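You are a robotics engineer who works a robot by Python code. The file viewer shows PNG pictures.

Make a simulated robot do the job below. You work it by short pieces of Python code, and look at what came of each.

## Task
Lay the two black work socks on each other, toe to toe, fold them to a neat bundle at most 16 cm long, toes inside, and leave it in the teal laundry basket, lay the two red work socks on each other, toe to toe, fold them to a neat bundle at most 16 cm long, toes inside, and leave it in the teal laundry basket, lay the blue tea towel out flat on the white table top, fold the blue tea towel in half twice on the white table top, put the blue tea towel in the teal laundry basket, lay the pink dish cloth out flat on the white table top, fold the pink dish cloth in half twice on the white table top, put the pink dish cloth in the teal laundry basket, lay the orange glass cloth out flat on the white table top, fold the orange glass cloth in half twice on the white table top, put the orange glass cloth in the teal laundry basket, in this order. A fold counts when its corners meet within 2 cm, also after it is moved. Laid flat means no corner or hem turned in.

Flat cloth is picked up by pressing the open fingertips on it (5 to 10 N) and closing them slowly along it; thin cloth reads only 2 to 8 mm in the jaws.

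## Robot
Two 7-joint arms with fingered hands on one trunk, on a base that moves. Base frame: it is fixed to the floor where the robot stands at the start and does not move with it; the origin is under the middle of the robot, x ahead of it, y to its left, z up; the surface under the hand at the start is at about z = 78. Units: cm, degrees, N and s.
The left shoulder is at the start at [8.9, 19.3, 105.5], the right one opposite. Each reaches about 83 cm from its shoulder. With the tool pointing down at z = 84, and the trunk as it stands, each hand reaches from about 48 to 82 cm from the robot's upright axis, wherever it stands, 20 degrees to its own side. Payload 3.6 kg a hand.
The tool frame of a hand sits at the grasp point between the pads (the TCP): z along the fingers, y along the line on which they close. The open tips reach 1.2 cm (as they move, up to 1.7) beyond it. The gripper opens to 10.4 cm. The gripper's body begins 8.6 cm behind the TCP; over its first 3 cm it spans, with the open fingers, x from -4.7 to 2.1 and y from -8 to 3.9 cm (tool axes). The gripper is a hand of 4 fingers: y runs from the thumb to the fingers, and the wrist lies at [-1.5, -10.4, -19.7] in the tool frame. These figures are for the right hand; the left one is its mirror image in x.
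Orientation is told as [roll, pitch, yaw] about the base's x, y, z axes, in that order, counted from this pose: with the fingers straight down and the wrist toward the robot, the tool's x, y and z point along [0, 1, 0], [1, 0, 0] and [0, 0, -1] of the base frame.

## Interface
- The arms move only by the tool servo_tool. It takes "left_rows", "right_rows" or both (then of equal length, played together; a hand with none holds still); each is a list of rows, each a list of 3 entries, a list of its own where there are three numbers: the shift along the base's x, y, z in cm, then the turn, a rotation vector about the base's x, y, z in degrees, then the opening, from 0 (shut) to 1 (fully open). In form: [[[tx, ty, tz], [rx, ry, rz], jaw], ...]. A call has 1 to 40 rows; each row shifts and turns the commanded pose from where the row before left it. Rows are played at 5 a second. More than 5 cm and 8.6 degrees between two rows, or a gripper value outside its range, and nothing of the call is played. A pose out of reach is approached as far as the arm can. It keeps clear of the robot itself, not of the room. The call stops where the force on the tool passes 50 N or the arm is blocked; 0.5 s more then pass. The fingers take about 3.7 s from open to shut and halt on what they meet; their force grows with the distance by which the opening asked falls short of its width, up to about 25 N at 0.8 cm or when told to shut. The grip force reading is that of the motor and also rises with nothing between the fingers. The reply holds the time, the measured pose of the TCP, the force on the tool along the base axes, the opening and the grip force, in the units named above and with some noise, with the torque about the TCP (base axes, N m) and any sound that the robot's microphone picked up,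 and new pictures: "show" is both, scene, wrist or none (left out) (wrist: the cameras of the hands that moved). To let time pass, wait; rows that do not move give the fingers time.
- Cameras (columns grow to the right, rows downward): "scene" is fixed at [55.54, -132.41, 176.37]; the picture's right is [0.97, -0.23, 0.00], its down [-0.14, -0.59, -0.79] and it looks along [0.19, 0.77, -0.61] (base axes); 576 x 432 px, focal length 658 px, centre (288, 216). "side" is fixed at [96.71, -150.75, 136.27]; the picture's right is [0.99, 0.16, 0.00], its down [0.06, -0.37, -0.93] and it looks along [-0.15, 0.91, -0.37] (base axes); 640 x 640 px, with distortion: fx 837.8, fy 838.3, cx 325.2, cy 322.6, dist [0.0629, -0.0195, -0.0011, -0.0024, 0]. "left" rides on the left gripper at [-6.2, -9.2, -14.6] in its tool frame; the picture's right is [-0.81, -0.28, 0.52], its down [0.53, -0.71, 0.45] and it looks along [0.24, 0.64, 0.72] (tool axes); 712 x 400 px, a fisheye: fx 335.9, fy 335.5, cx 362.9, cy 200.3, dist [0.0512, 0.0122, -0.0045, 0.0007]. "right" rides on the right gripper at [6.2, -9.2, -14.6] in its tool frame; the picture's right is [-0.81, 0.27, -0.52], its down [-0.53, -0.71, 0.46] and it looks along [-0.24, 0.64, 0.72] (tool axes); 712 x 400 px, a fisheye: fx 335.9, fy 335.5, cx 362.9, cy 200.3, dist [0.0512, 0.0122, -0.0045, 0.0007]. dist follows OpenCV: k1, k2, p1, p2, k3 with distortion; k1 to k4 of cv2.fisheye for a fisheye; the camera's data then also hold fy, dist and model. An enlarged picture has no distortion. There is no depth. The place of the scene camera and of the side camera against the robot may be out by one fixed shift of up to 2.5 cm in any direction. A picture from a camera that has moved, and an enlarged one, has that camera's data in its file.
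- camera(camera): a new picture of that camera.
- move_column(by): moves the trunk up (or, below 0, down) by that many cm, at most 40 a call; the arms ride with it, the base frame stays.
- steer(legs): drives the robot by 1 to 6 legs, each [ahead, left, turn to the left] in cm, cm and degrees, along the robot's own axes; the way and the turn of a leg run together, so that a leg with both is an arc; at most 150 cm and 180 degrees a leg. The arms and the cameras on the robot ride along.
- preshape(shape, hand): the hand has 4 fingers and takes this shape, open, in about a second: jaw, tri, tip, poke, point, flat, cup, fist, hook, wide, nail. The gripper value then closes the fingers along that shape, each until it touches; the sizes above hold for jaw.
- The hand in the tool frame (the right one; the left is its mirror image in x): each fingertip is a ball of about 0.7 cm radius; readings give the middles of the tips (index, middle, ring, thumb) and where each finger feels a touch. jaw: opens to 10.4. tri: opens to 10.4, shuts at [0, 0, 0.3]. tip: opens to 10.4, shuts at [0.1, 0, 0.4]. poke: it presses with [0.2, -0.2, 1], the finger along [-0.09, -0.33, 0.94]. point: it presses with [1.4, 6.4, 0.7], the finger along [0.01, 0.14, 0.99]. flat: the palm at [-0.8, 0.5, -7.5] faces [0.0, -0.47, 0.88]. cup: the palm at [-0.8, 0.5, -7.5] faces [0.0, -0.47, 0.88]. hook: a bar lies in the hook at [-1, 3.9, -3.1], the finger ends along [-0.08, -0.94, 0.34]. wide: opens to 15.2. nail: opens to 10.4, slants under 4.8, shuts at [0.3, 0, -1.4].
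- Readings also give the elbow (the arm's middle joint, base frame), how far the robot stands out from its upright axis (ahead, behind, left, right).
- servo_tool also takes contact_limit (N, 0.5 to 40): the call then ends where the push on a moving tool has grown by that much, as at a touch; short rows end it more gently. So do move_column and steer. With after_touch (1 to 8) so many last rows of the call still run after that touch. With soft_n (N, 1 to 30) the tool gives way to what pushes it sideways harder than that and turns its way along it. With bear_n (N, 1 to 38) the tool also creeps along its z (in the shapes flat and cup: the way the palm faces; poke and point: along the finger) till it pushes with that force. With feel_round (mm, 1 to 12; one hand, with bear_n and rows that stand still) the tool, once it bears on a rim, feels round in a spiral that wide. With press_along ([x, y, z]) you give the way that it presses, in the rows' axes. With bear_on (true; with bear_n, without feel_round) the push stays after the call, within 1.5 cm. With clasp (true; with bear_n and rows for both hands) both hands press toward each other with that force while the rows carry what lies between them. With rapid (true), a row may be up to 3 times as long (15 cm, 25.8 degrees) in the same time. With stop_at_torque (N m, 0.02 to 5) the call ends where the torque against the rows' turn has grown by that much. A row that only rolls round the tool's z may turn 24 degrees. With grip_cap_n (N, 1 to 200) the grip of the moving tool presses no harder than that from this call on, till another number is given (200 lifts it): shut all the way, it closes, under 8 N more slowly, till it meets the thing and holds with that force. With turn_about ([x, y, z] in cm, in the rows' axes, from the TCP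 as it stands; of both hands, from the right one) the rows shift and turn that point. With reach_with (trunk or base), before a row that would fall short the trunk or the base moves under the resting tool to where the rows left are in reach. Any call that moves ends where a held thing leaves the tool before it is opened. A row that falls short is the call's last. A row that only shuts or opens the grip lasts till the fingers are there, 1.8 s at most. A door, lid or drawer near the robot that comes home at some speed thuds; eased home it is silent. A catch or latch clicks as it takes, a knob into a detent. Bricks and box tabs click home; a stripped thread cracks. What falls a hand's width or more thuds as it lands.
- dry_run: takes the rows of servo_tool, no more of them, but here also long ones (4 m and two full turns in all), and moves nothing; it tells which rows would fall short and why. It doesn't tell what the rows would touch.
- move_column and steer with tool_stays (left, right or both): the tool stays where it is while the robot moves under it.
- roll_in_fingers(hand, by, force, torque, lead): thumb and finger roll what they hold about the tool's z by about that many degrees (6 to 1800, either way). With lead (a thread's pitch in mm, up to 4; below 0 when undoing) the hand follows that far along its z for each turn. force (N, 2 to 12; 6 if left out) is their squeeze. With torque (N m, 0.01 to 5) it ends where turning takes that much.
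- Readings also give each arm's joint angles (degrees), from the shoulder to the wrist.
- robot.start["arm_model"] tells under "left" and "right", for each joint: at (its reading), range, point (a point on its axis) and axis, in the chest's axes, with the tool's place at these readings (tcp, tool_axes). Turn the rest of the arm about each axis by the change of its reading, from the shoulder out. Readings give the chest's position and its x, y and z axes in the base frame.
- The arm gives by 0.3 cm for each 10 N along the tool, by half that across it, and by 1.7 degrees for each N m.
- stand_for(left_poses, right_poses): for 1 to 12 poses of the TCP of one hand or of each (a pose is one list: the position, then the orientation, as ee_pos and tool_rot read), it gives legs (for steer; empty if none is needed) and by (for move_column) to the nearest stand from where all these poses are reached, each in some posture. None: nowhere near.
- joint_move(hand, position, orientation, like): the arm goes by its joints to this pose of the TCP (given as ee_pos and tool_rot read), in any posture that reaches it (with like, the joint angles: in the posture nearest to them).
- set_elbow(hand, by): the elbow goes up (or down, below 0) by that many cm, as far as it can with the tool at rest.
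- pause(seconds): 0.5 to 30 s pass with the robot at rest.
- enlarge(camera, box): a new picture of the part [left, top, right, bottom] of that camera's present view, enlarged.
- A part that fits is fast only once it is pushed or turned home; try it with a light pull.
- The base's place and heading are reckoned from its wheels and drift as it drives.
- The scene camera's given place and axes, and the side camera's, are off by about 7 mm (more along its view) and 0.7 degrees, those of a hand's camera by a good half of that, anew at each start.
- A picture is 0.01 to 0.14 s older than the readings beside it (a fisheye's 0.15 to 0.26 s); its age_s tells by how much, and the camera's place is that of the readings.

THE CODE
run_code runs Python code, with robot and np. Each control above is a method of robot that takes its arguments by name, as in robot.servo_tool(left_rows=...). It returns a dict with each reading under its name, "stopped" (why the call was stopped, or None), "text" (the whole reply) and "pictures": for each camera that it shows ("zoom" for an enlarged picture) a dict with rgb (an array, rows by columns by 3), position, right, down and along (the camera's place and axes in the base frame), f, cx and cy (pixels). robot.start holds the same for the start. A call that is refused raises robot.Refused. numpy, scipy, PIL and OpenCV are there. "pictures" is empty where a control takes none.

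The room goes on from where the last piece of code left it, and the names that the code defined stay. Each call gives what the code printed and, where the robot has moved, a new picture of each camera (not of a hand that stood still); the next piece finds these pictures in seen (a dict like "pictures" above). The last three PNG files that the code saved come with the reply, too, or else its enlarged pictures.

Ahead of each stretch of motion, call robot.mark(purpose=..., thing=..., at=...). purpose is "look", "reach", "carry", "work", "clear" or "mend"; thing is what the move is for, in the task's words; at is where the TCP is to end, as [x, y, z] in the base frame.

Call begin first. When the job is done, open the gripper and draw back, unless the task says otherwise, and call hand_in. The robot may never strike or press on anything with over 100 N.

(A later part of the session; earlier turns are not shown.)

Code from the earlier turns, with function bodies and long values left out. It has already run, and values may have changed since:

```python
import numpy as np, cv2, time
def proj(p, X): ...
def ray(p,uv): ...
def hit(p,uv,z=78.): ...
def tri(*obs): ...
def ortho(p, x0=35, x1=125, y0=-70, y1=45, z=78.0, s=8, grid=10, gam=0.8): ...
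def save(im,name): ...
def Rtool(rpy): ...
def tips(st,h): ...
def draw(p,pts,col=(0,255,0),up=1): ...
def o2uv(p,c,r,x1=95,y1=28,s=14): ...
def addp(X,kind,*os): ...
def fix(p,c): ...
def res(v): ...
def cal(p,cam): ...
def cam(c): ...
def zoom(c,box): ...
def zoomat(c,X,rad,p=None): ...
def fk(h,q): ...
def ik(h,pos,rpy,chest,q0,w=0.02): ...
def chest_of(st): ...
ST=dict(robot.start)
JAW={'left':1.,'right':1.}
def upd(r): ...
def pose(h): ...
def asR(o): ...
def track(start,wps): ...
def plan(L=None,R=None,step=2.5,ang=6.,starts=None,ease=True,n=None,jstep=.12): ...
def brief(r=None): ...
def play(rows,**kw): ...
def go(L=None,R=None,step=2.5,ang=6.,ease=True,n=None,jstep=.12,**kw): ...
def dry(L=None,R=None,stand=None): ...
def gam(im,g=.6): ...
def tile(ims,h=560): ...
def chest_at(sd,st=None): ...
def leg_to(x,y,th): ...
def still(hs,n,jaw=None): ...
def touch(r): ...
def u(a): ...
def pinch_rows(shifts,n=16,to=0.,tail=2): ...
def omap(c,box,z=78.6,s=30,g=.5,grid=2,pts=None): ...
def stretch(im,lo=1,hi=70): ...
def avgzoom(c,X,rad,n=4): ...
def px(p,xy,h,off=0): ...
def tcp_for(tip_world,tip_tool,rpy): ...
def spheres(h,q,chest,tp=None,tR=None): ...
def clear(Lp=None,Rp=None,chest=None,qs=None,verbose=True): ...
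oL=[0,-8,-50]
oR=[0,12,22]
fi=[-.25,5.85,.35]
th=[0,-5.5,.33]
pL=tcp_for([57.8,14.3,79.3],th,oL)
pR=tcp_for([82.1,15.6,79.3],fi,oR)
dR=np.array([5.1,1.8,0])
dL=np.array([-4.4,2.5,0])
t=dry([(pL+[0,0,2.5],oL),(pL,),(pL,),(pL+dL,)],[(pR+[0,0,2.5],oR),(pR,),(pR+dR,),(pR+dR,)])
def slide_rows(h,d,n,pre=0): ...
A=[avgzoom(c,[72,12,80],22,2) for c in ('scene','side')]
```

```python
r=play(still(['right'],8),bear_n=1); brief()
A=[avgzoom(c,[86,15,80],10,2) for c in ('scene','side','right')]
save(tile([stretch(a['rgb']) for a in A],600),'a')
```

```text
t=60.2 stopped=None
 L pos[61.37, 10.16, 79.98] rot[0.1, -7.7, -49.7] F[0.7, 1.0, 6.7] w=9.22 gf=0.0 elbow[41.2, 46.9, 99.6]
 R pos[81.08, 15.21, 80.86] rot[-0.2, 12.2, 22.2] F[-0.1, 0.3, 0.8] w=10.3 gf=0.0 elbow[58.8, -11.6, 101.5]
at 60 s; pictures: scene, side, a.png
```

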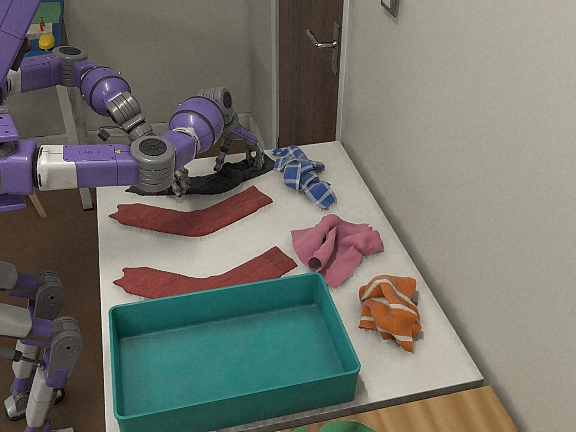

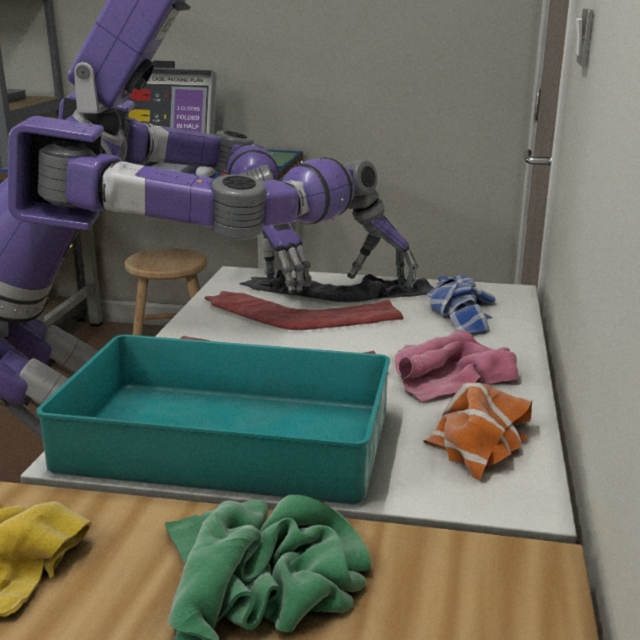

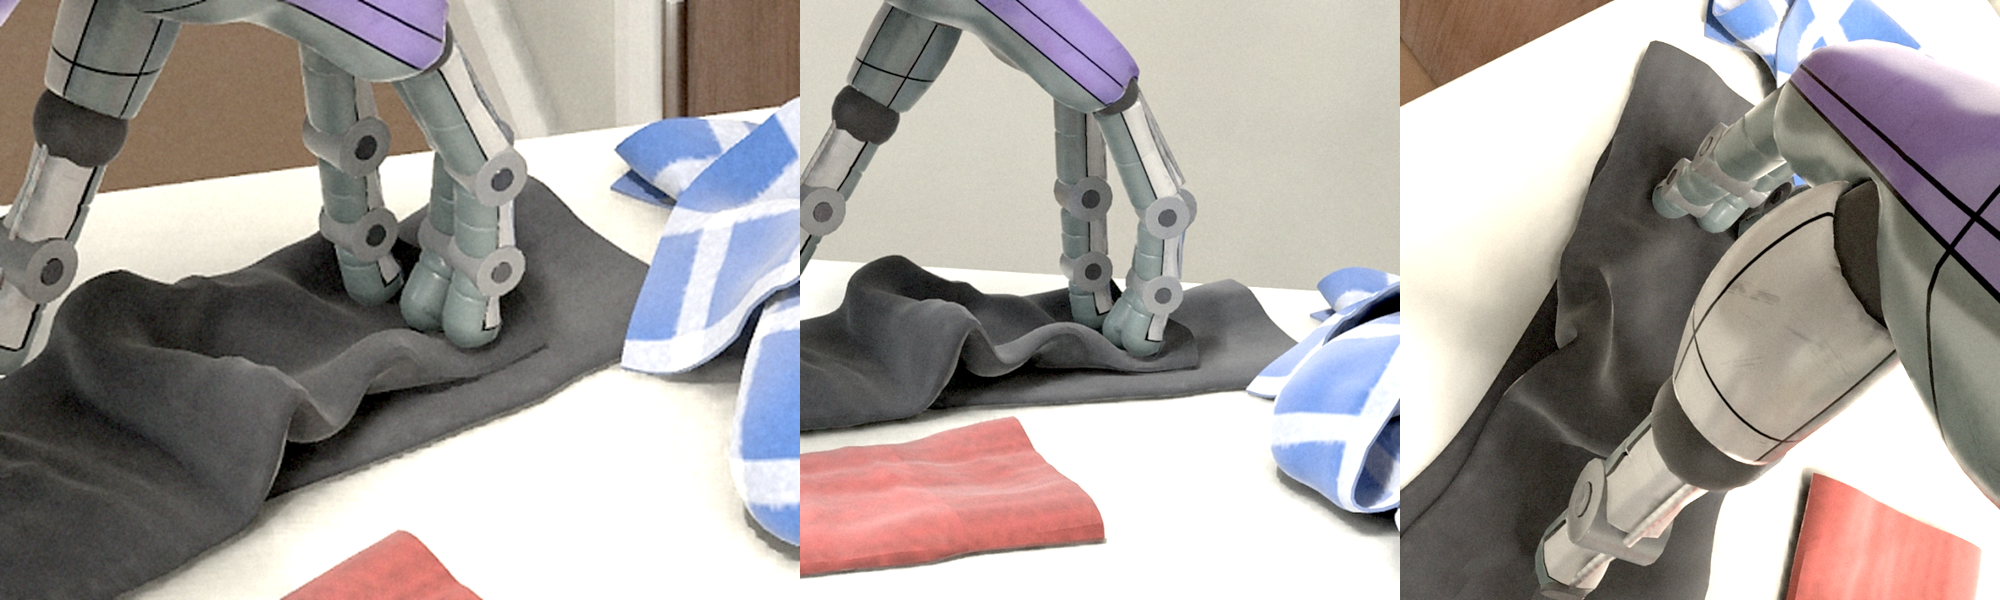

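```python
r=play(slide_rows('left',[-3.1,.3,0],8),bear_n=5); brief()
A=[avgzoom(c,[86,15,80],10,2) for c in ('scene','side','right')]
save(tile([stretch(a['rgb']) for a in A],600),'a'); save(omap('left',(44,68,4,24),z=78.8),'b')
```

```text
t=62.4 stopped=None
 L pos[58.3, 10.47, 79.99] rot[0.1, -7.9, -49.9] F[2.3, 0.7, 6.5] w=8.96 gf=0.2 elbow[39.8, 48.1, 99.0]
 R pos[81.08, 15.21, 80.86] rot[-0.2, 12.2, 22.2] F[-0.5, -0.1, 1.2] w=10.3 gf=0.0 elbow[58.8, -11.6, 101.5]
at 62 s; pictures: scene, left, side, a.png, b.png
```

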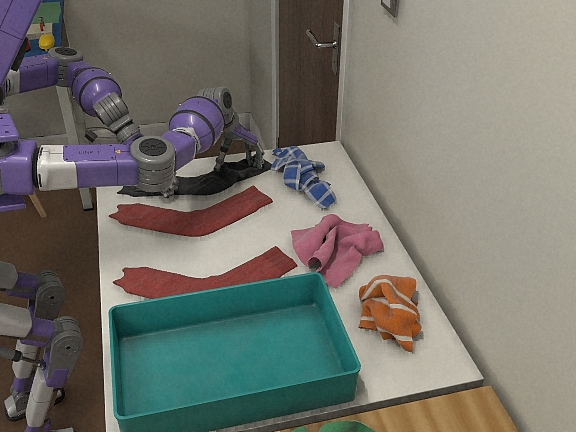

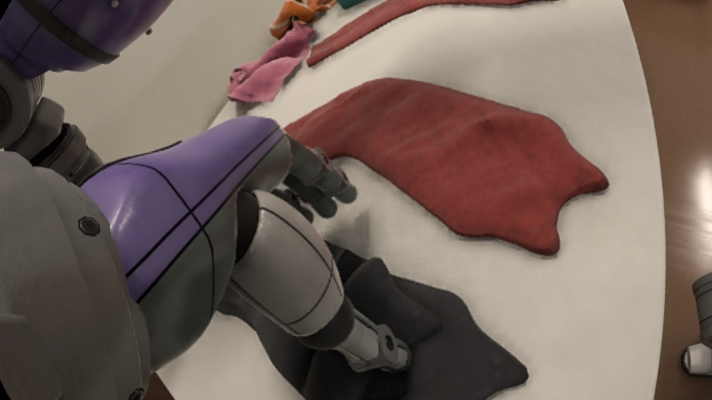

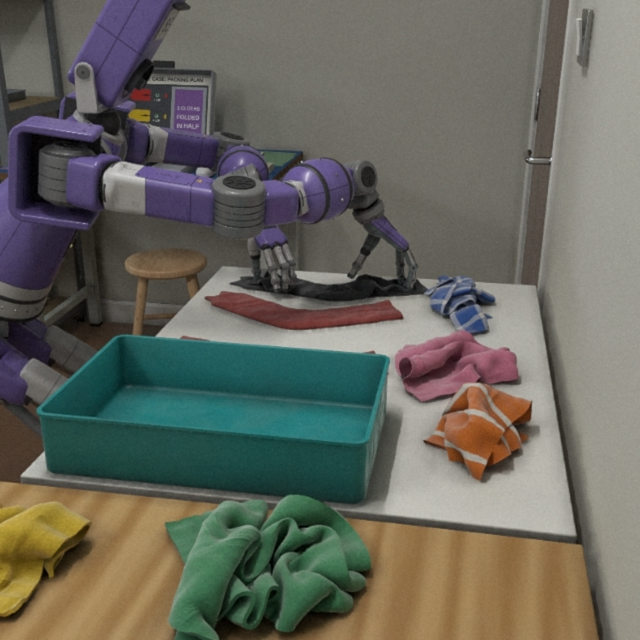

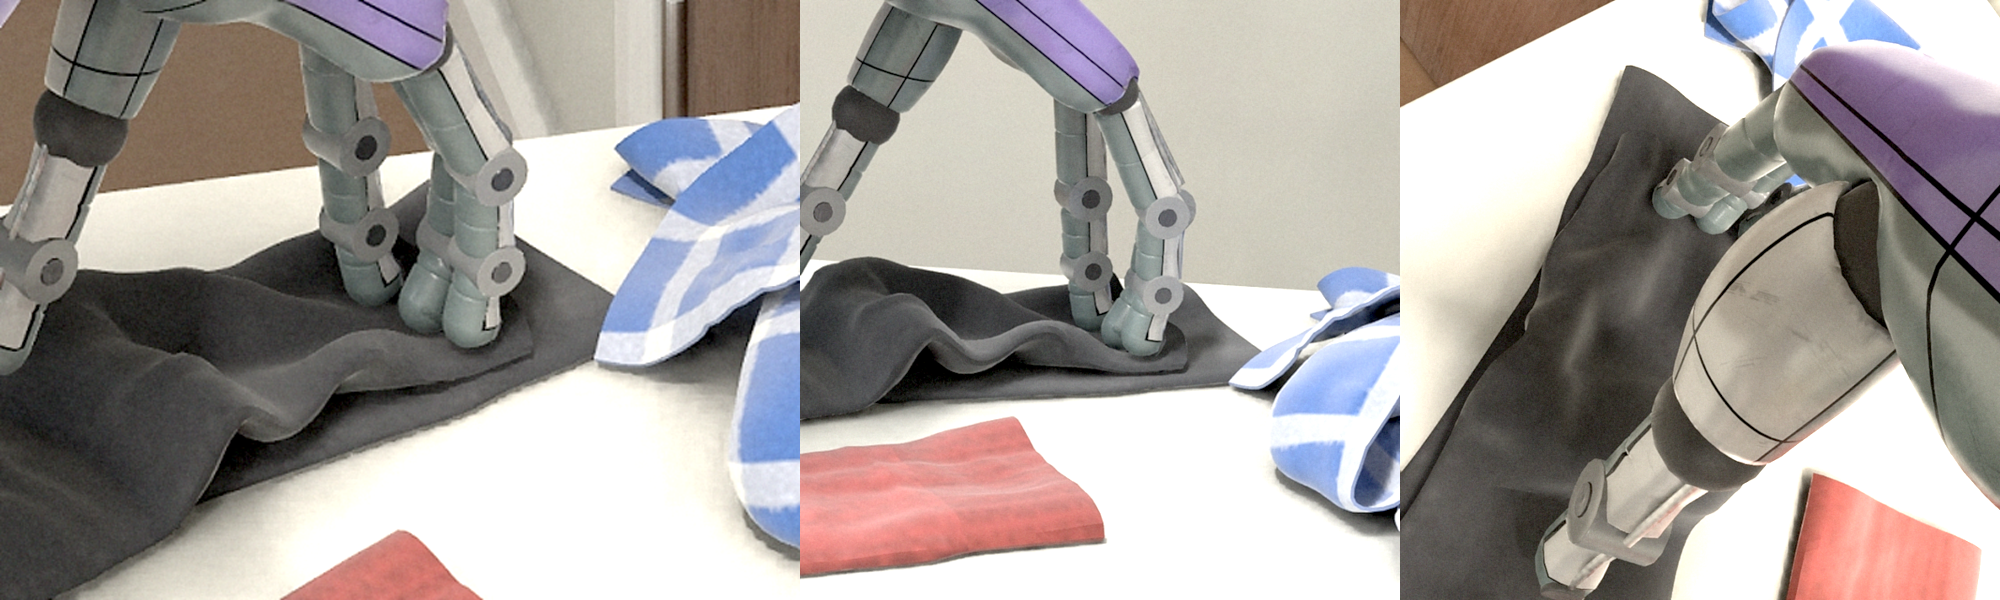

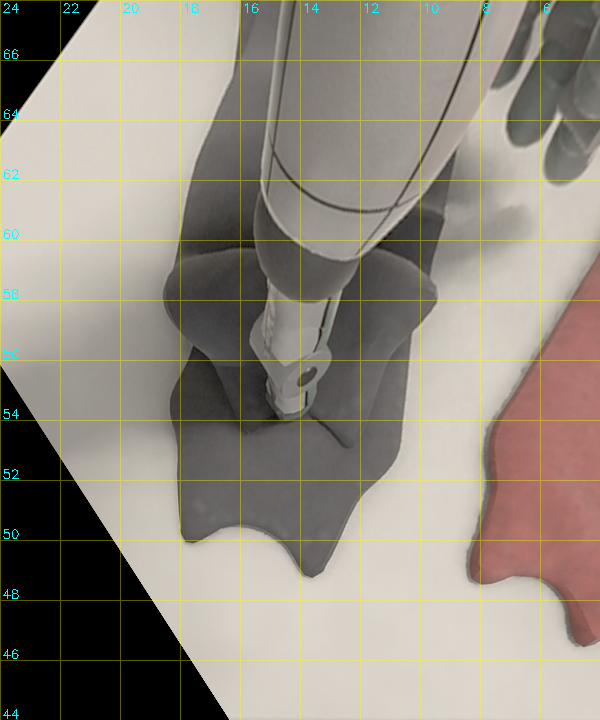

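```python
r=play(slide_rows('left',[-2.2,.4,0],6),bear_n=5); brief()
save(tile([stretch(avgzoom(c,[86,15,80],10,2)['rgb']) for c in ('scene','side','right')],500),'a')
r=play(still(['right'],3),bear_n=6,bear_on=True); brief()
r=play(still(['left'],5),bear_n=1); brief()
r=play(slide_rows('left',[-2.2,.5,0],6),bear_n=1); brief()
save(tile([omap('left',(42,66,4,24),z=78.8),stretch(avgzoom('side',[68,12,80],24,2)['rgb'],1,90)],720),'b')
```

```text
t=64.1 stopped=None
 L pos[56.08, 10.87, 80.01] rot[0.1, -7.9, -50.0] F[2.7, -0.5, 6.4] w=9.02 gf=0.0 elbow[38.8, 49.0, 98.7]
 R pos[81.08, 15.2, 80.87] rot[-0.2, 12.2, 22.2] F[-0.6, 0.2, 1.2] w=10.3 gf=0.0 elbow[58.8, -11.6, 101.5]
t=65.4 stopped=None
 L pos[56.04, 10.86, 80.0] rot[0.1, -7.9, -49.9] F[2.4, -0.6, 6.1] w=9.0 gf=0.0 elbow[38.79, 49.0, 98.6]
 R pos[81.05, 15.21, 80.71] rot[-0.2, 11.8, 22.2] F[-0.4, 0.1, 6.2] w=10.39 gf=0.0 elbow[58.8, -11.8, 101.4]
t=67.0 stopped=None
 L pos[55.92, 10.87, 80.03] rot[-0.2, -8.1, -49.7] F[0.2, -0.1, 0.6] w=9.31 gf=0.1 elbow[38.6, 49.1, 98.6]
 R pos[81.09, 15.19, 80.73] rot[-0.3, 11.6, 22.1] F[-0.3, -0.5, 5.3] w=10.22 gf=0.0 elbow[58.8, -11.8, 101.4]
t=68.7 stopped=None
 L pos[53.71, 11.29, 79.95] rot[-0.1, -8.1, -49.8] F[1.4, -0.1, 2.5] w=9.43 gf=0.0 elbow[37.6, 49.8, 98.2]
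 R pos[81.09, 15.17, 80.71] rot[-0.3, 11.7, 22.1] F[-0.2, -0.4, 4.9] w=10.19 gf=0.1 elbow[58.8, -11.8, 101.4]
at 69 s; pictures: scene, left, side, a.png, b.png
```

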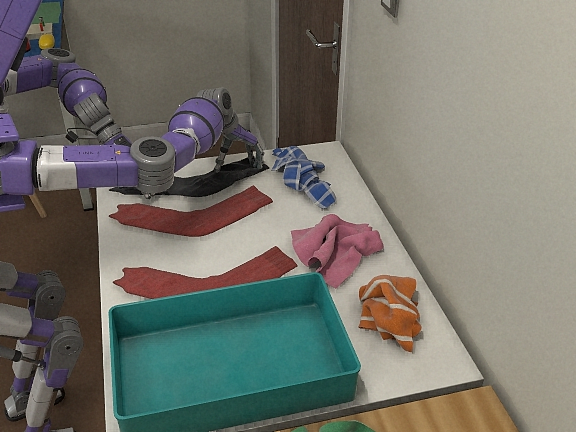

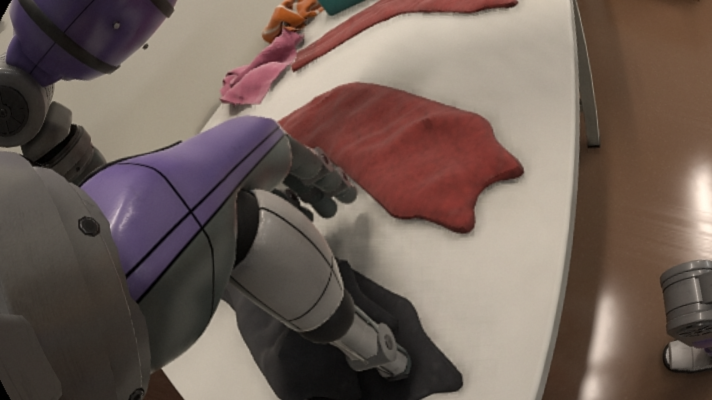

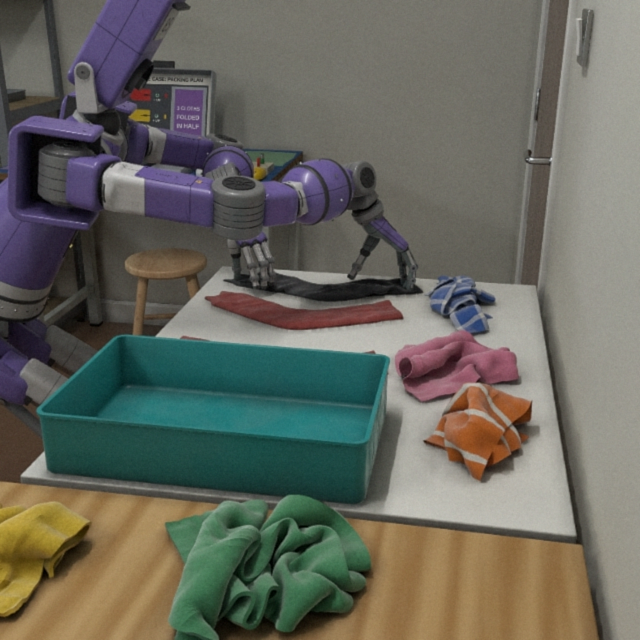

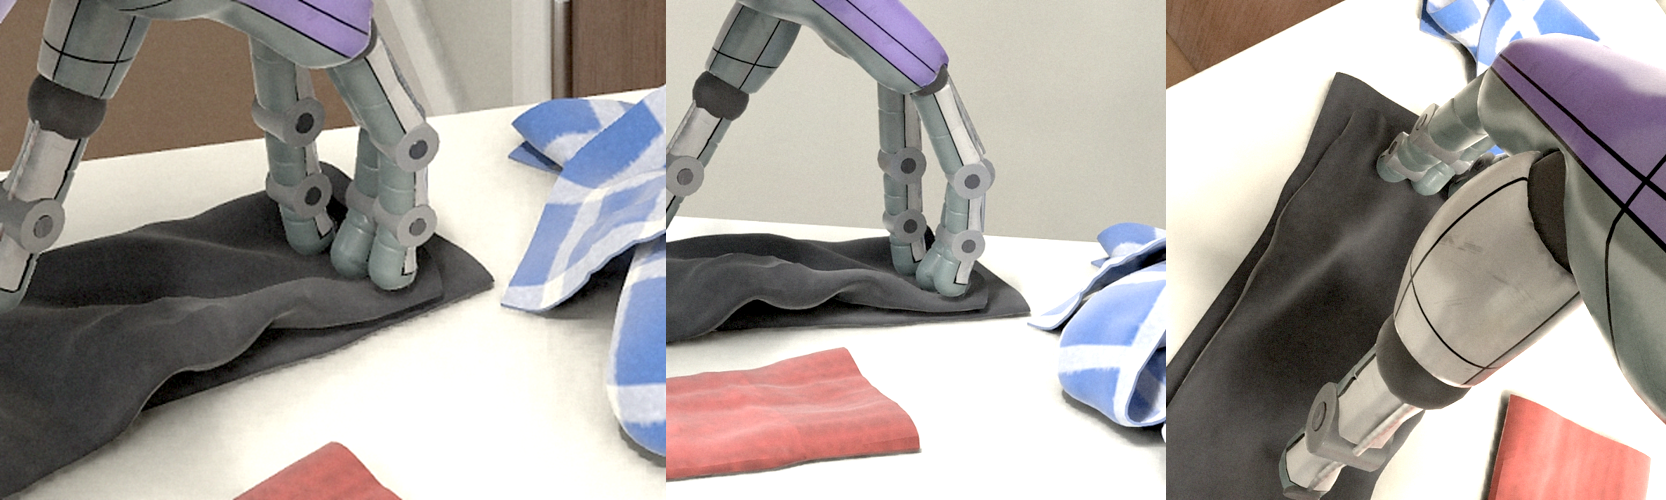

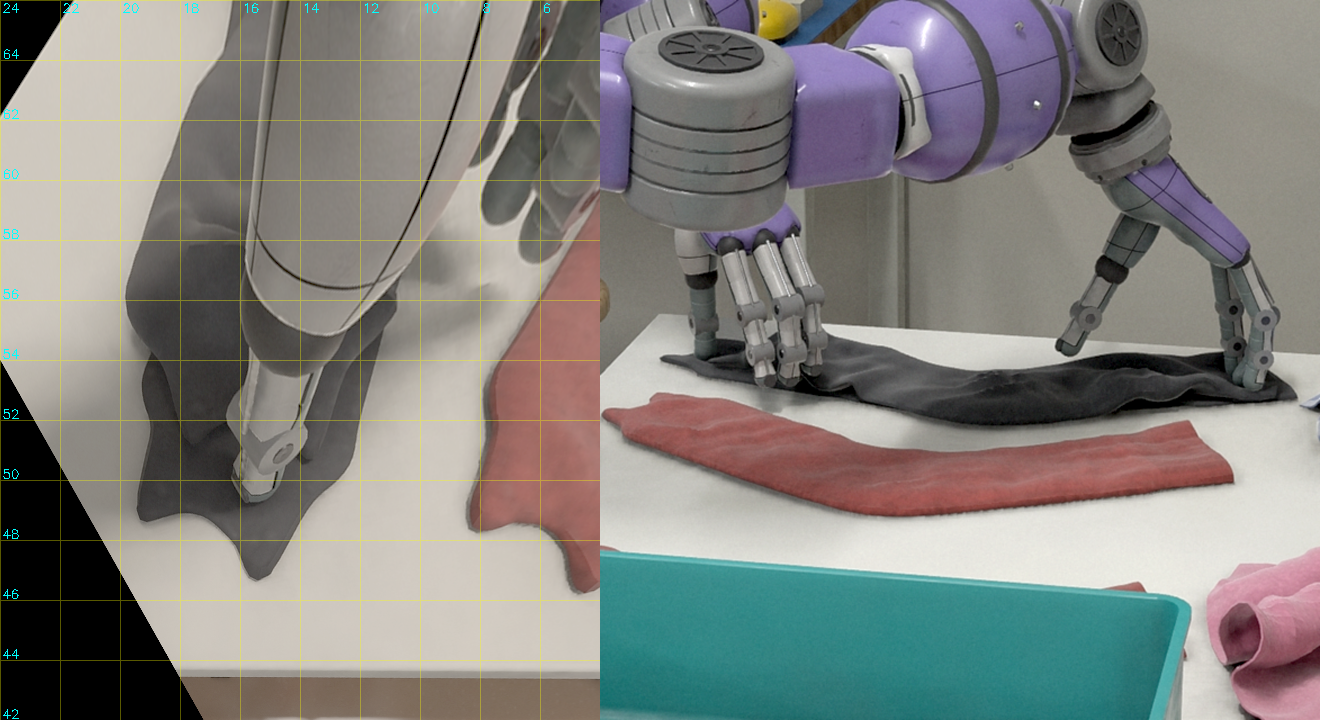

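```python
p0=np.array(ST['left_ee_pos'])
r=go(L=[(p0+[.3,0,1.8],),(p0+[3.2,-.2,2.0],)],step=1.5)
save(tile([omap('left',(42,66,4,24),z=78.8,pts=[tips(ST,'left')[3]]),stretch(avgzoom('side',[54,15,79],10,2)['rgb'],1,90)],720),'b')
```

```text
t=70.2 stopped=None
 L pos[56.91, 11.1, 81.96] rot[-0.2, -8.2, -49.8] F[-0.2, 0.0, 0.0] w=9.43 gf=0.1 elbow[38.9, 49.1, 99.5]
 R pos[81.08, 15.19, 80.72] rot[-0.3, 11.5, 22.0] F[-0.1, -0.8, 6.9] w=10.22 gf=0.0 elbow[58.8, -11.8, 101.3]
at 70 s; pictures: scene, left, side, b.png
```

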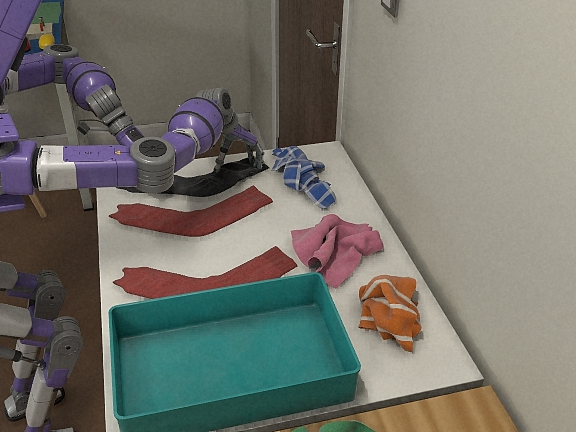

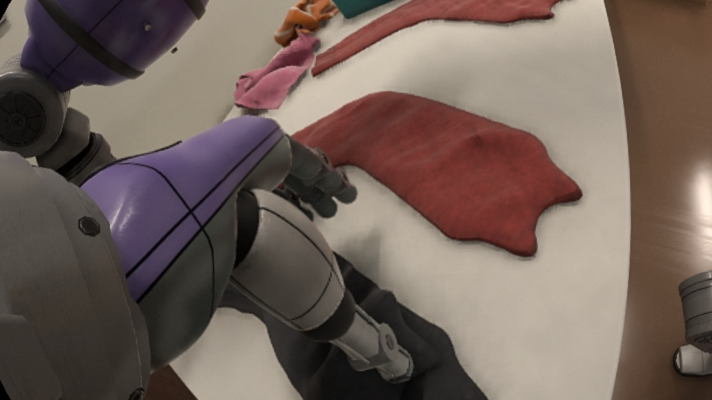

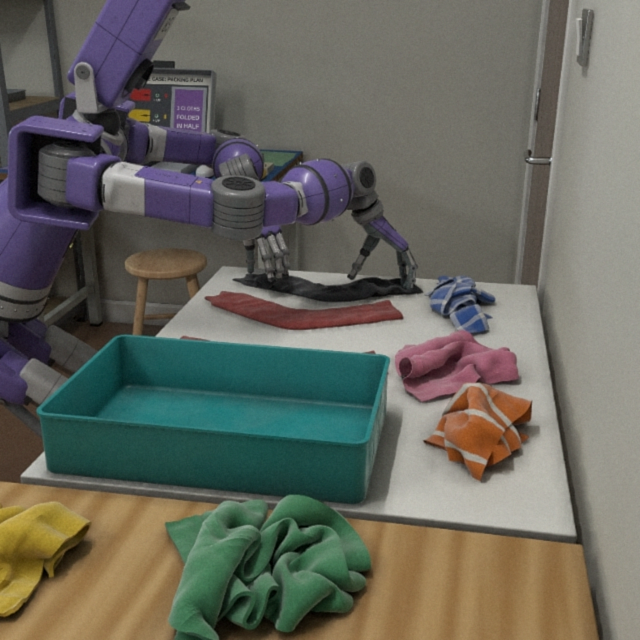

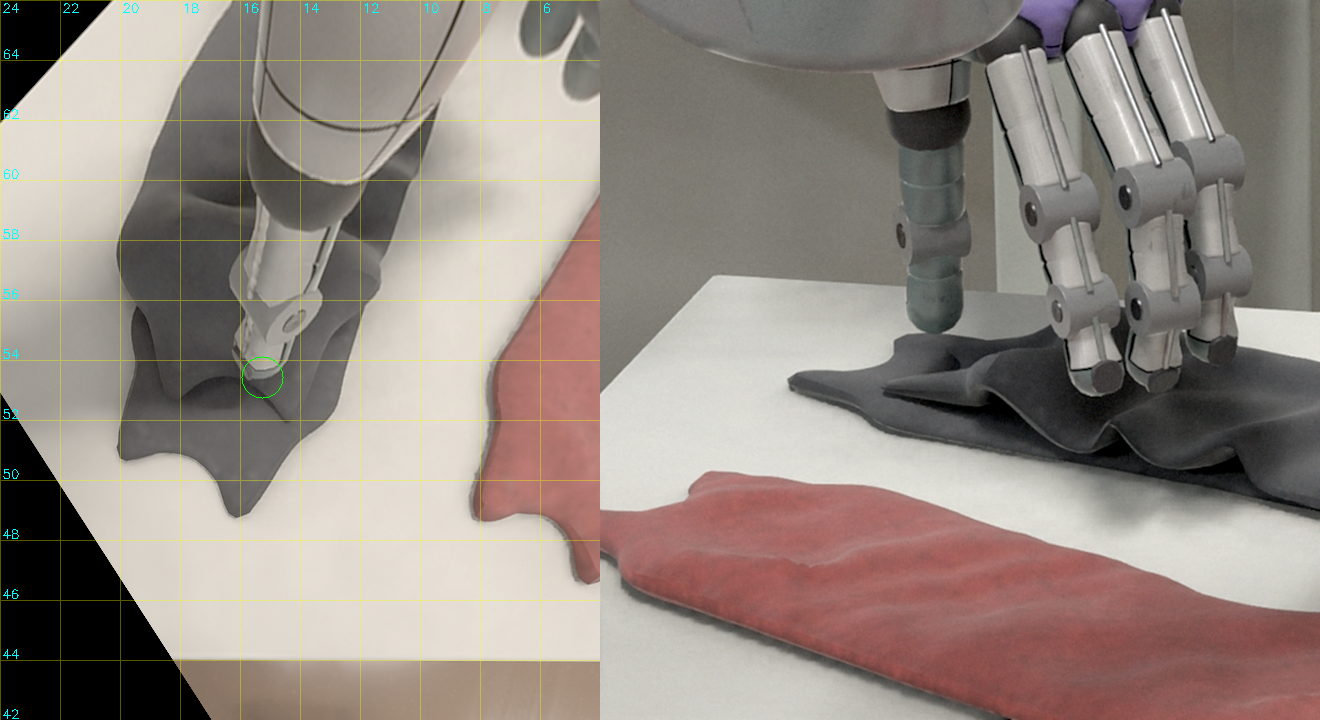

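```python
p0=np.array(ST['left_ee_pos'])
r=go(L=[(p0+[1.7,.4,-.3],),(p0+[1.8,.4,-1.75],)],step=1.0)
r=play(slide_rows('left',[-5,1.6,0],12,pre=4),bear_n=1.5); brief()
save(tile([omap('left',(42,66,4,24),z=78.8,pts=[tips(ST,'left')[3]]),stretch(avgzoom('side',[68,12,80],24,2)['rgb'],1,90)],720),'b')
```

```text
t=71.7 stopped=None
 L pos[58.7, 11.5, 80.21] rot[-0.2, -8.1, -49.7] F[-0.2, -0.2, 1.0] w=9.43 gf=0.1 elbow[39.1, 48.7, 98.7]
 R pos[81.07, 15.19, 80.69] rot[-0.3, 11.5, 22.0] F[-0.2, -0.6, 5.9] w=10.21 gf=0.2 elbow[58.8, -11.8, 101.3]
t=75.4 stopped=None
 L pos[53.67, 13.1, 80.08] rot[-0.1, -8.0, -49.8] F[1.2, -0.5, 2.5] w=9.4 gf=0.0 elbow[35.9, 51.1, 98.2]
 R pos[81.08, 15.19, 80.71] rot[-0.3, 11.5, 22.0] F[-0.3, -0.9, 6.5] w=10.22 gf=0.0 elbow[58.8, -11.8, 101.3]
at 75 s; pictures: scene, left, side, b.png
```

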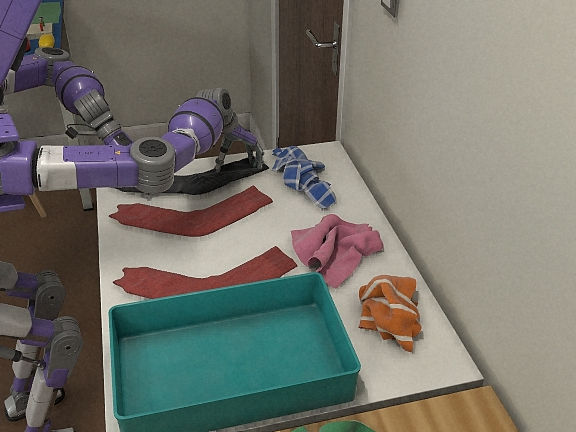

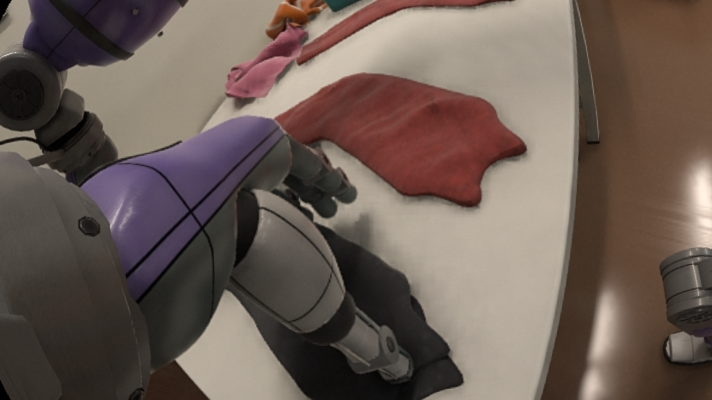

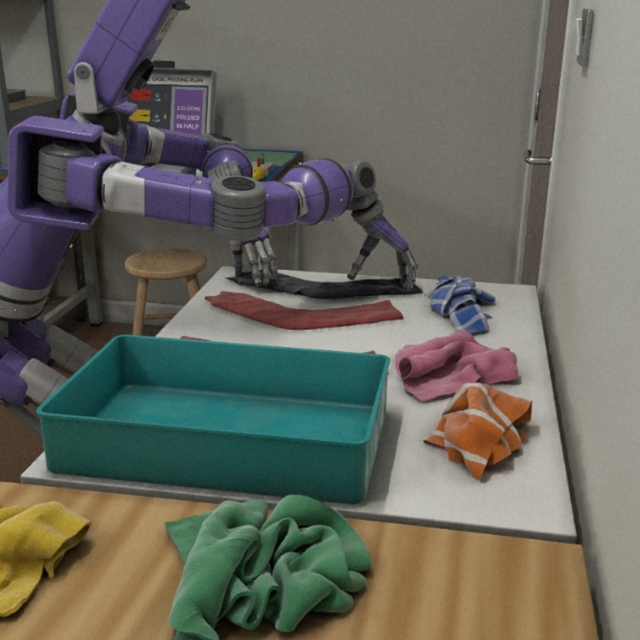

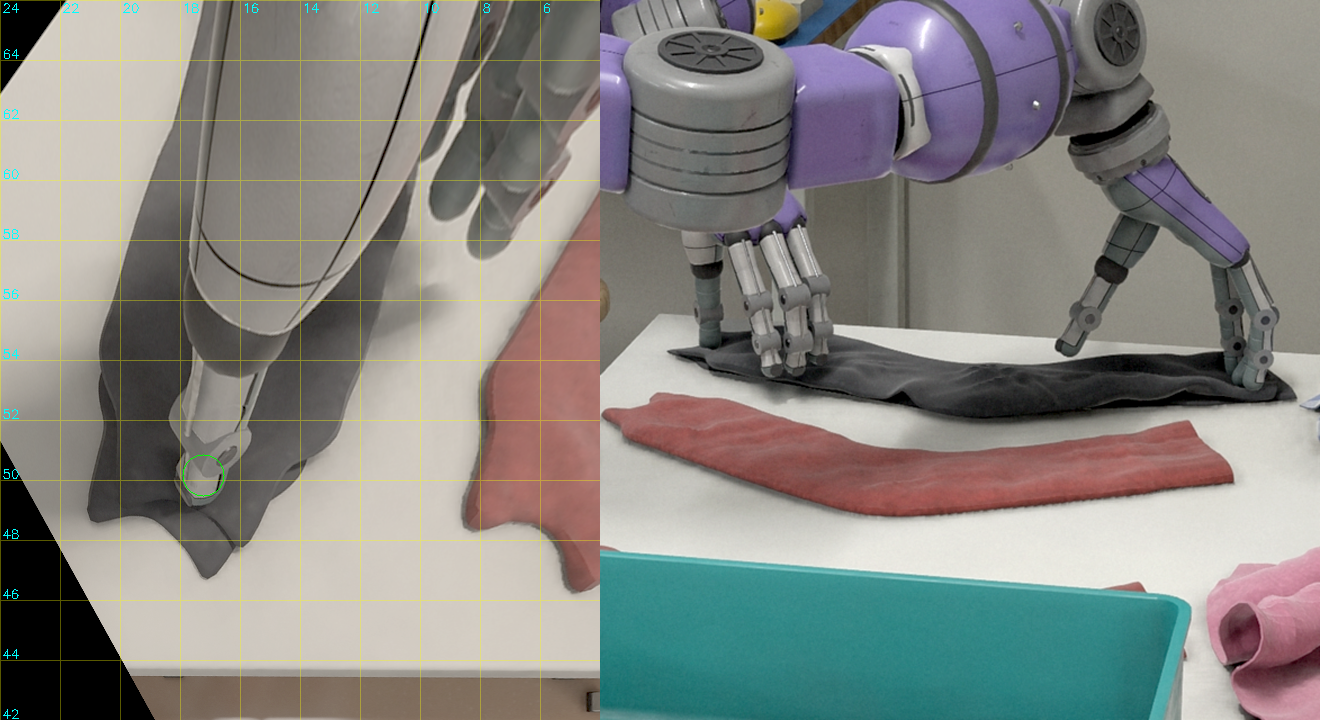

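```python
robot.mark(purpose='clear',thing='black work socks',at=[74,-12,94])
p0=np.array(ST['right_ee_pos'])
r=go(R=[(p0+[0,0,3.5],None,1.),([78,2,91],[0,3,24]),([74,-12,94],[0,0,24],.6)],step=3)
tw=tips(ST,'left')[3]; print(tw)
print(dry([(tcp_for(tw+[0,0,.3],[0,-2.55,.33],[0,0,-22]),[0,0,-22]),([54.4,15.6,79.5],),([57,15,88],[0,0,-15]),([68,12,93],[0,10,5]),([80,15,84],[0,30,20]),([81,15.5,81],)]))
save(omap('right',(46,94,2,26),z=78.6,s=20),'a')
save(tile([stretch(avgzoom(c,[68,14,80],24,2)['rgb'],1,90) for c in ('scene','side')],720),'b')
```

```text
t=78.7 stopped=None
 L pos[53.69, 13.11, 80.08] rot[-0.2, -8.0, -49.7] F[0.1, -0.3, 2.6] w=9.41 gf=0.1 elbow[35.9, 51.1, 98.2]
 R pos[73.92, -12.1, 93.68] rot[0.2, 0.5, 24.1] F[0.0, 0.0, 0.0] w=6.23 gf=0.0 elbow[45.3, -37.1, 105.41]
[50.29491671 17.14286337 79.07649492]
left hand would fall short: row 5, 6 (row 5: the arm is stretched; short by 1.9 cm and 3.0 degrees; no clear posture reaches the last pose from here; it does with the base 10.0 cm ahead and 0.0 to the left; it does with the tool turned by [10.0, -28.0, 0.0] degrees about the base axes; with reach_with the robot looks for a place from which the rows are in reach)
left fingertips at the last pose, as now bent (base frame): [[85.4, 16.4, 77.9], [84.8, 18.0, 77.9], [84.5, 19.7, 78.2], [76.5, 13.8, 83.3]]
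at 79 s; pictures: scene, right, side, a.png, b.png
```

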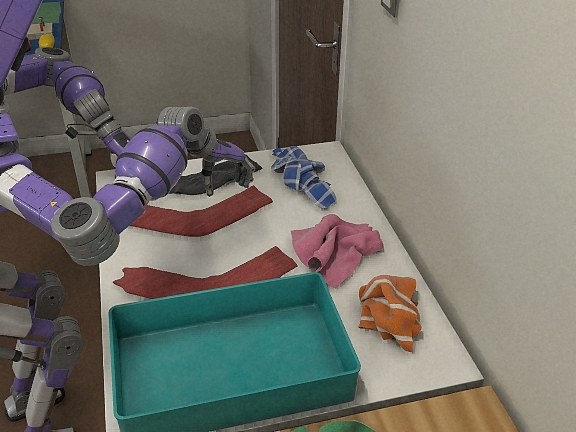

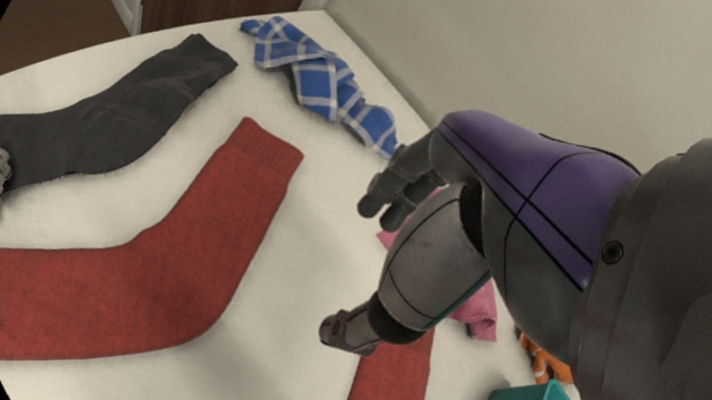

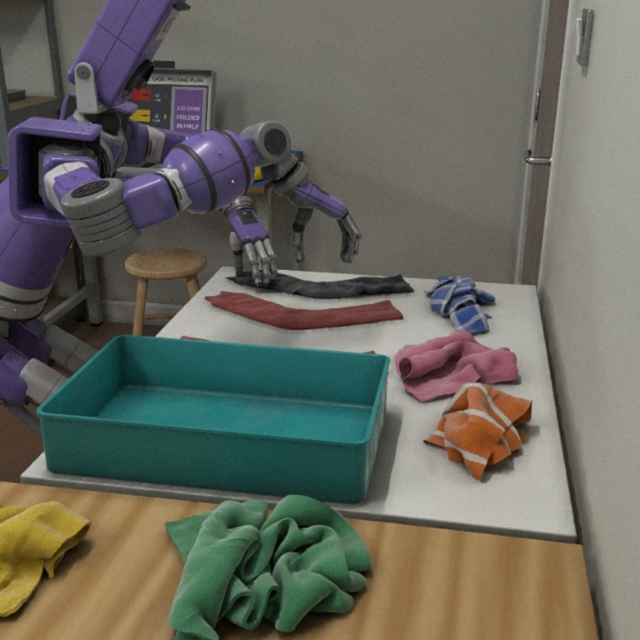

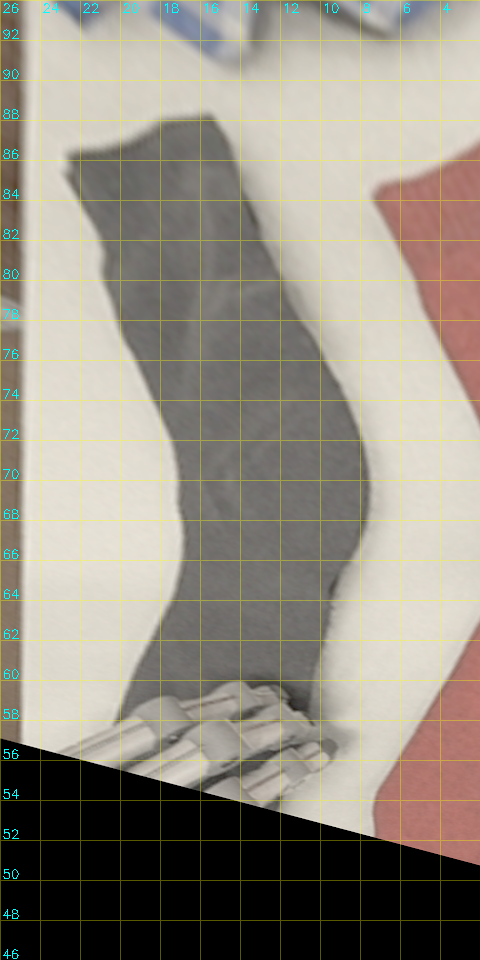

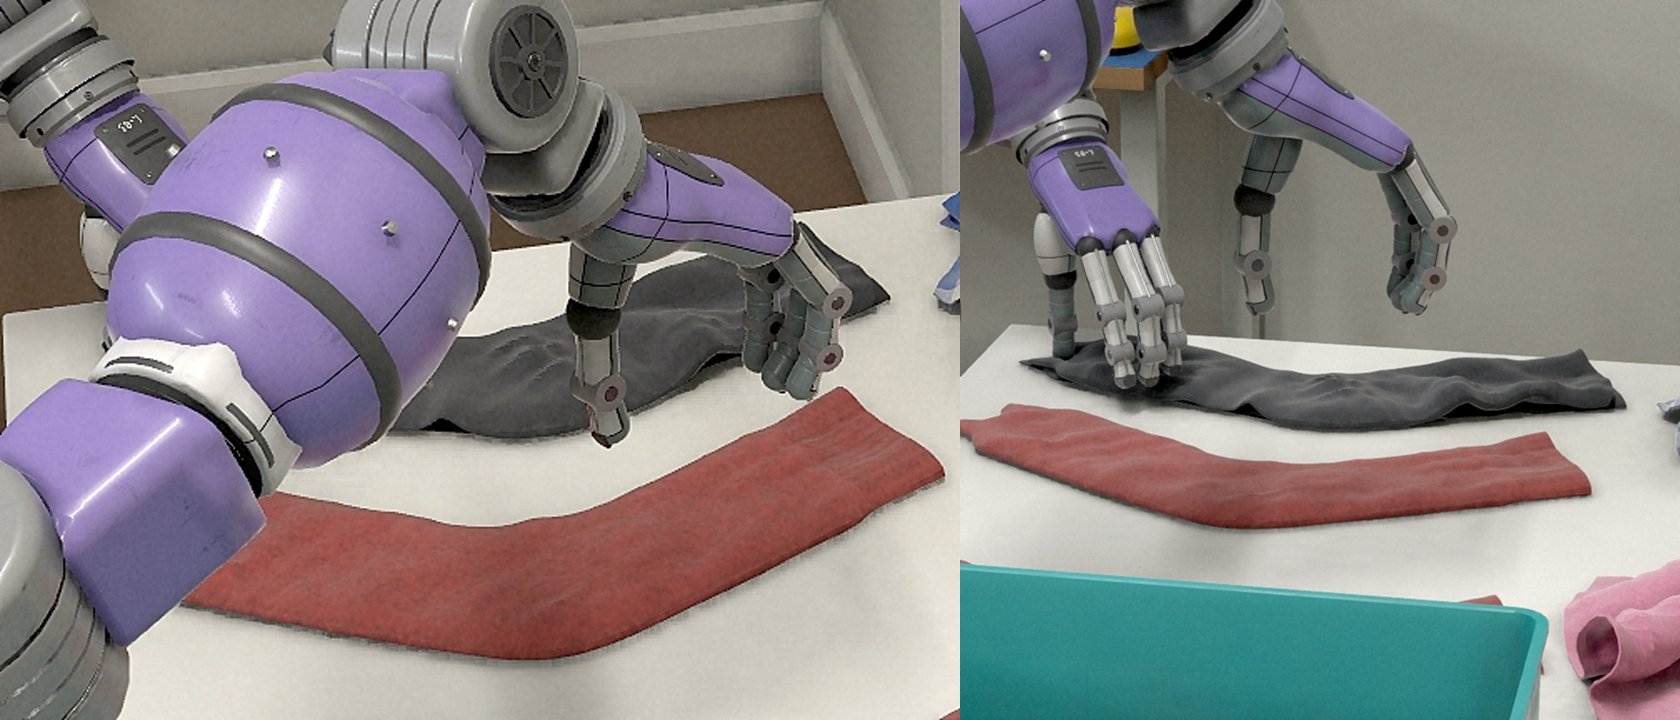

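```python
fold=[([56.5,15.5,85.5],[0,0,-15]),([62,14,90],[0,3,-8]),([69,13.2,91.5],[0,7,3]),([76,14.8,88.5],[0,12,12]),([80.5,16.6,84],[0,15,18]),([81.3,16.9,81.6],[0,15,18])]
pg=np.array([53.4,16.3,79.7])
t=dry([(pg+[0,0,1.5],[0,0,-20]),(pg,),(pg+[1.6,-.6,0],)]+fold); print(t)
clear(fold[3],None); clear(fold[5],None)
if t.startswith('every'):
    robot.mark(purpose='reach',thing='toes of the black work socks',at=[53.4,16.3,79.6])
    p0=np.array(ST['left_ee_pos'])
    r=go(L=[(p0+[0,0,1.6],),(pg+[0,0,2],[0,0,-20],.36)],step=1.5,jstep=.06)
    save(tile([omap('left',(42,66,4,24),z=78.7,pts=tips(ST,'left')),stretch(avgzoom('side',[54,15,79],10,2)['rgb'],1,90)],720),'b')
```

```text
every row is in reach
left fingertips at the last pose, as now bent (base frame): [[86.4, 17.9, 79.7], [85.8, 19.5, 79.7], [85.4, 21.1, 80.1], [76.3, 15.2, 82.6]]
gap (13.6, 'cam', 'cam') lowest (91.8, 'left', 'knuckle') err 0.0 0
gap (14.2, 'cam', 'fingers') lowest (85.1, 'left', 'knuckle') err 0.0 0
t=81.6 stopped=None
 L pos[53.47, 16.29, 81.57] rot[0.1, -0.3, -20.0] F[-0.2, 0.3, 0.1] w=3.55 gf=0.0 elbow[38.1, 49.5, 98.4]
 R pos[73.94, -12.09, 93.66] rot[0.3, 0.5, 24.1] F[0.2, 0.1, -0.2] w=6.26 gf=0.1 elbow[45.3, -37.1, 105.41]
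at 82 s; pictures: scene, left, side, b.png
```

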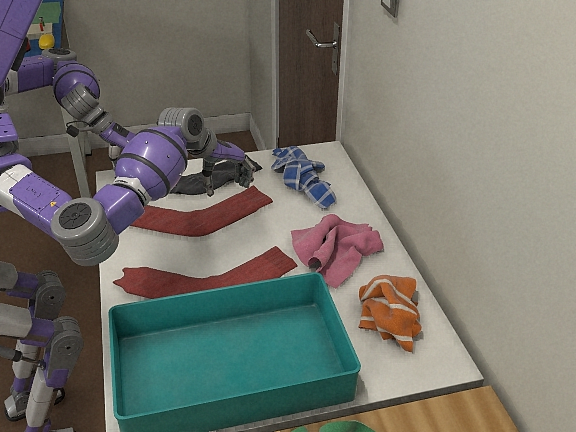

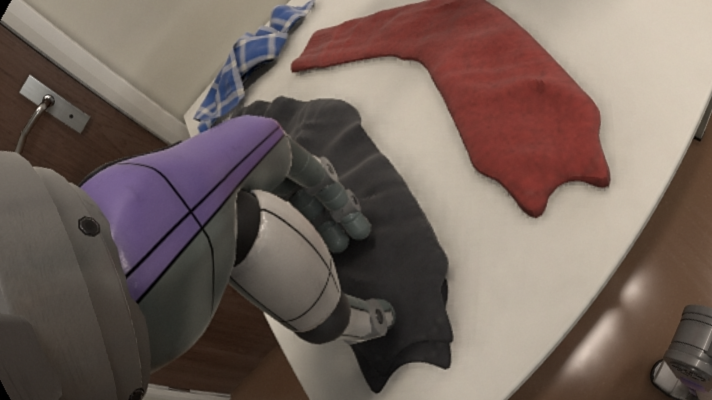

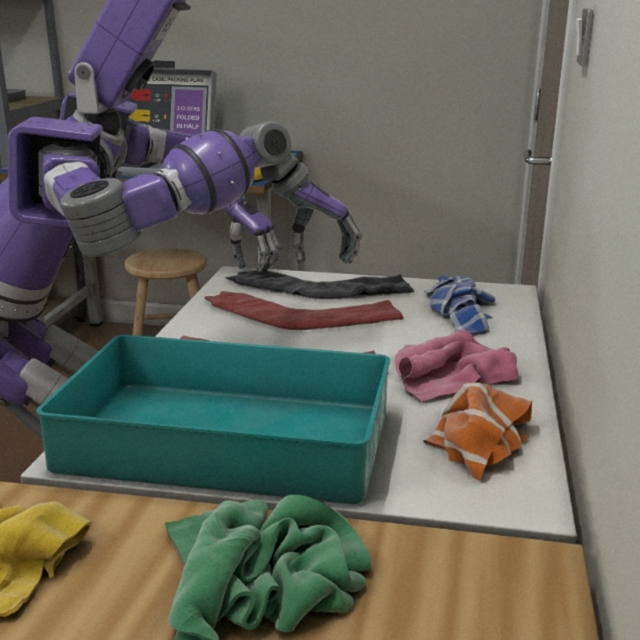

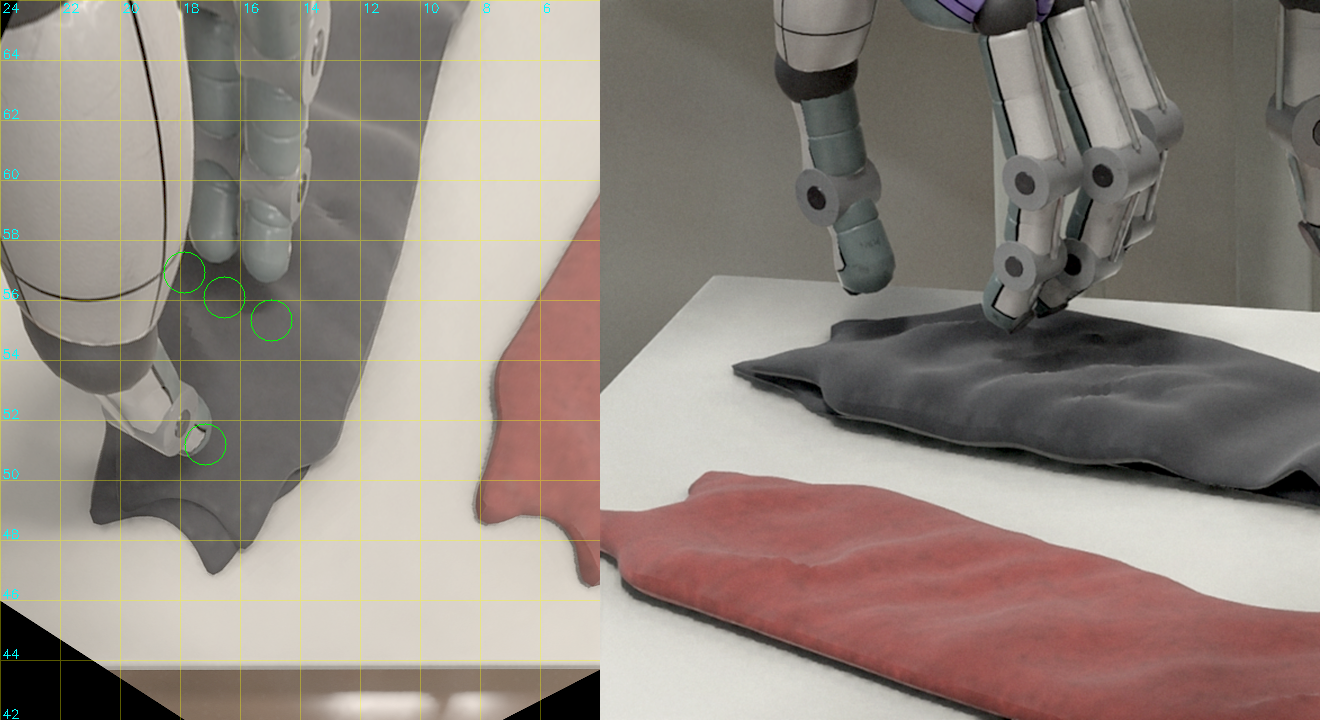

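```python
def press_pinch(shifts,n,force=7,cap=14,pre=4,tail=2):
    rows=pinch_rows(shifts,n=n,tail=tail); pr=still(list(shifts),pre)
    r=play(pr,bear_n=force); 
    r=play(rows,bear_n=force,grip_cap_n=cap); brief(); touch(r); return r
r=go(L=[([52.9,16.5,79.75],[0,0,-20])],step=1.)
r=press_pinch({'left':u(-20)*1.4},10)
save(tile([stretch(avgzoom('left',[54,16,79.5],7,2)['rgb']),stretch(avgzoom('side',[54,15,79.5],7,2)['rgb'],1,90)],720),'b')
```

```text
t=82.4 stopped=None
 L pos[52.84, 16.53, 79.75] rot[0.0, 0.2, -20.0] F[0.0, 0.1, 0.3] w=3.74 gf=0.0 elbow[37.4, 49.7, 97.3]
 R pos[73.93, -12.07, 93.67] rot[0.3, 0.5, 24.1] F[0.1, 0.1, -0.2] w=6.26 gf=0.1 elbow[45.3, -37.1, 105.41]
t=86.6 stopped=None
 L pos[54.1, 15.9, 79.37] rot[-0.1, -0.1, -20.1] F[-1.8, 0.1, 8.1] w=0.92 gf=14.0 elbow[38.1, 49.0, 97.0]
 R pos[73.88, -12.09, 93.7] rot[0.3, 0.5, 24.1] F[0.1, 0.2, -0.1] w=6.26 gf=0.0 elbow[45.3, -37.1, 105.41]
   left_fingertips: [[-0.51, 0.99, 0.34], [1.12, 0.97, 0.2], [2.7, 0.63, -0.01], [-0.15, -0.62, 0.07]]
   right_fingertips: [[0.57, 3.87, 0.44], [-1.09, 3.77, 0.41], [-2.75, 3.86, -0.01], [0.0, -3.87, 0.26]]
at 87 s; pictures: scene, left, side, b.png
```

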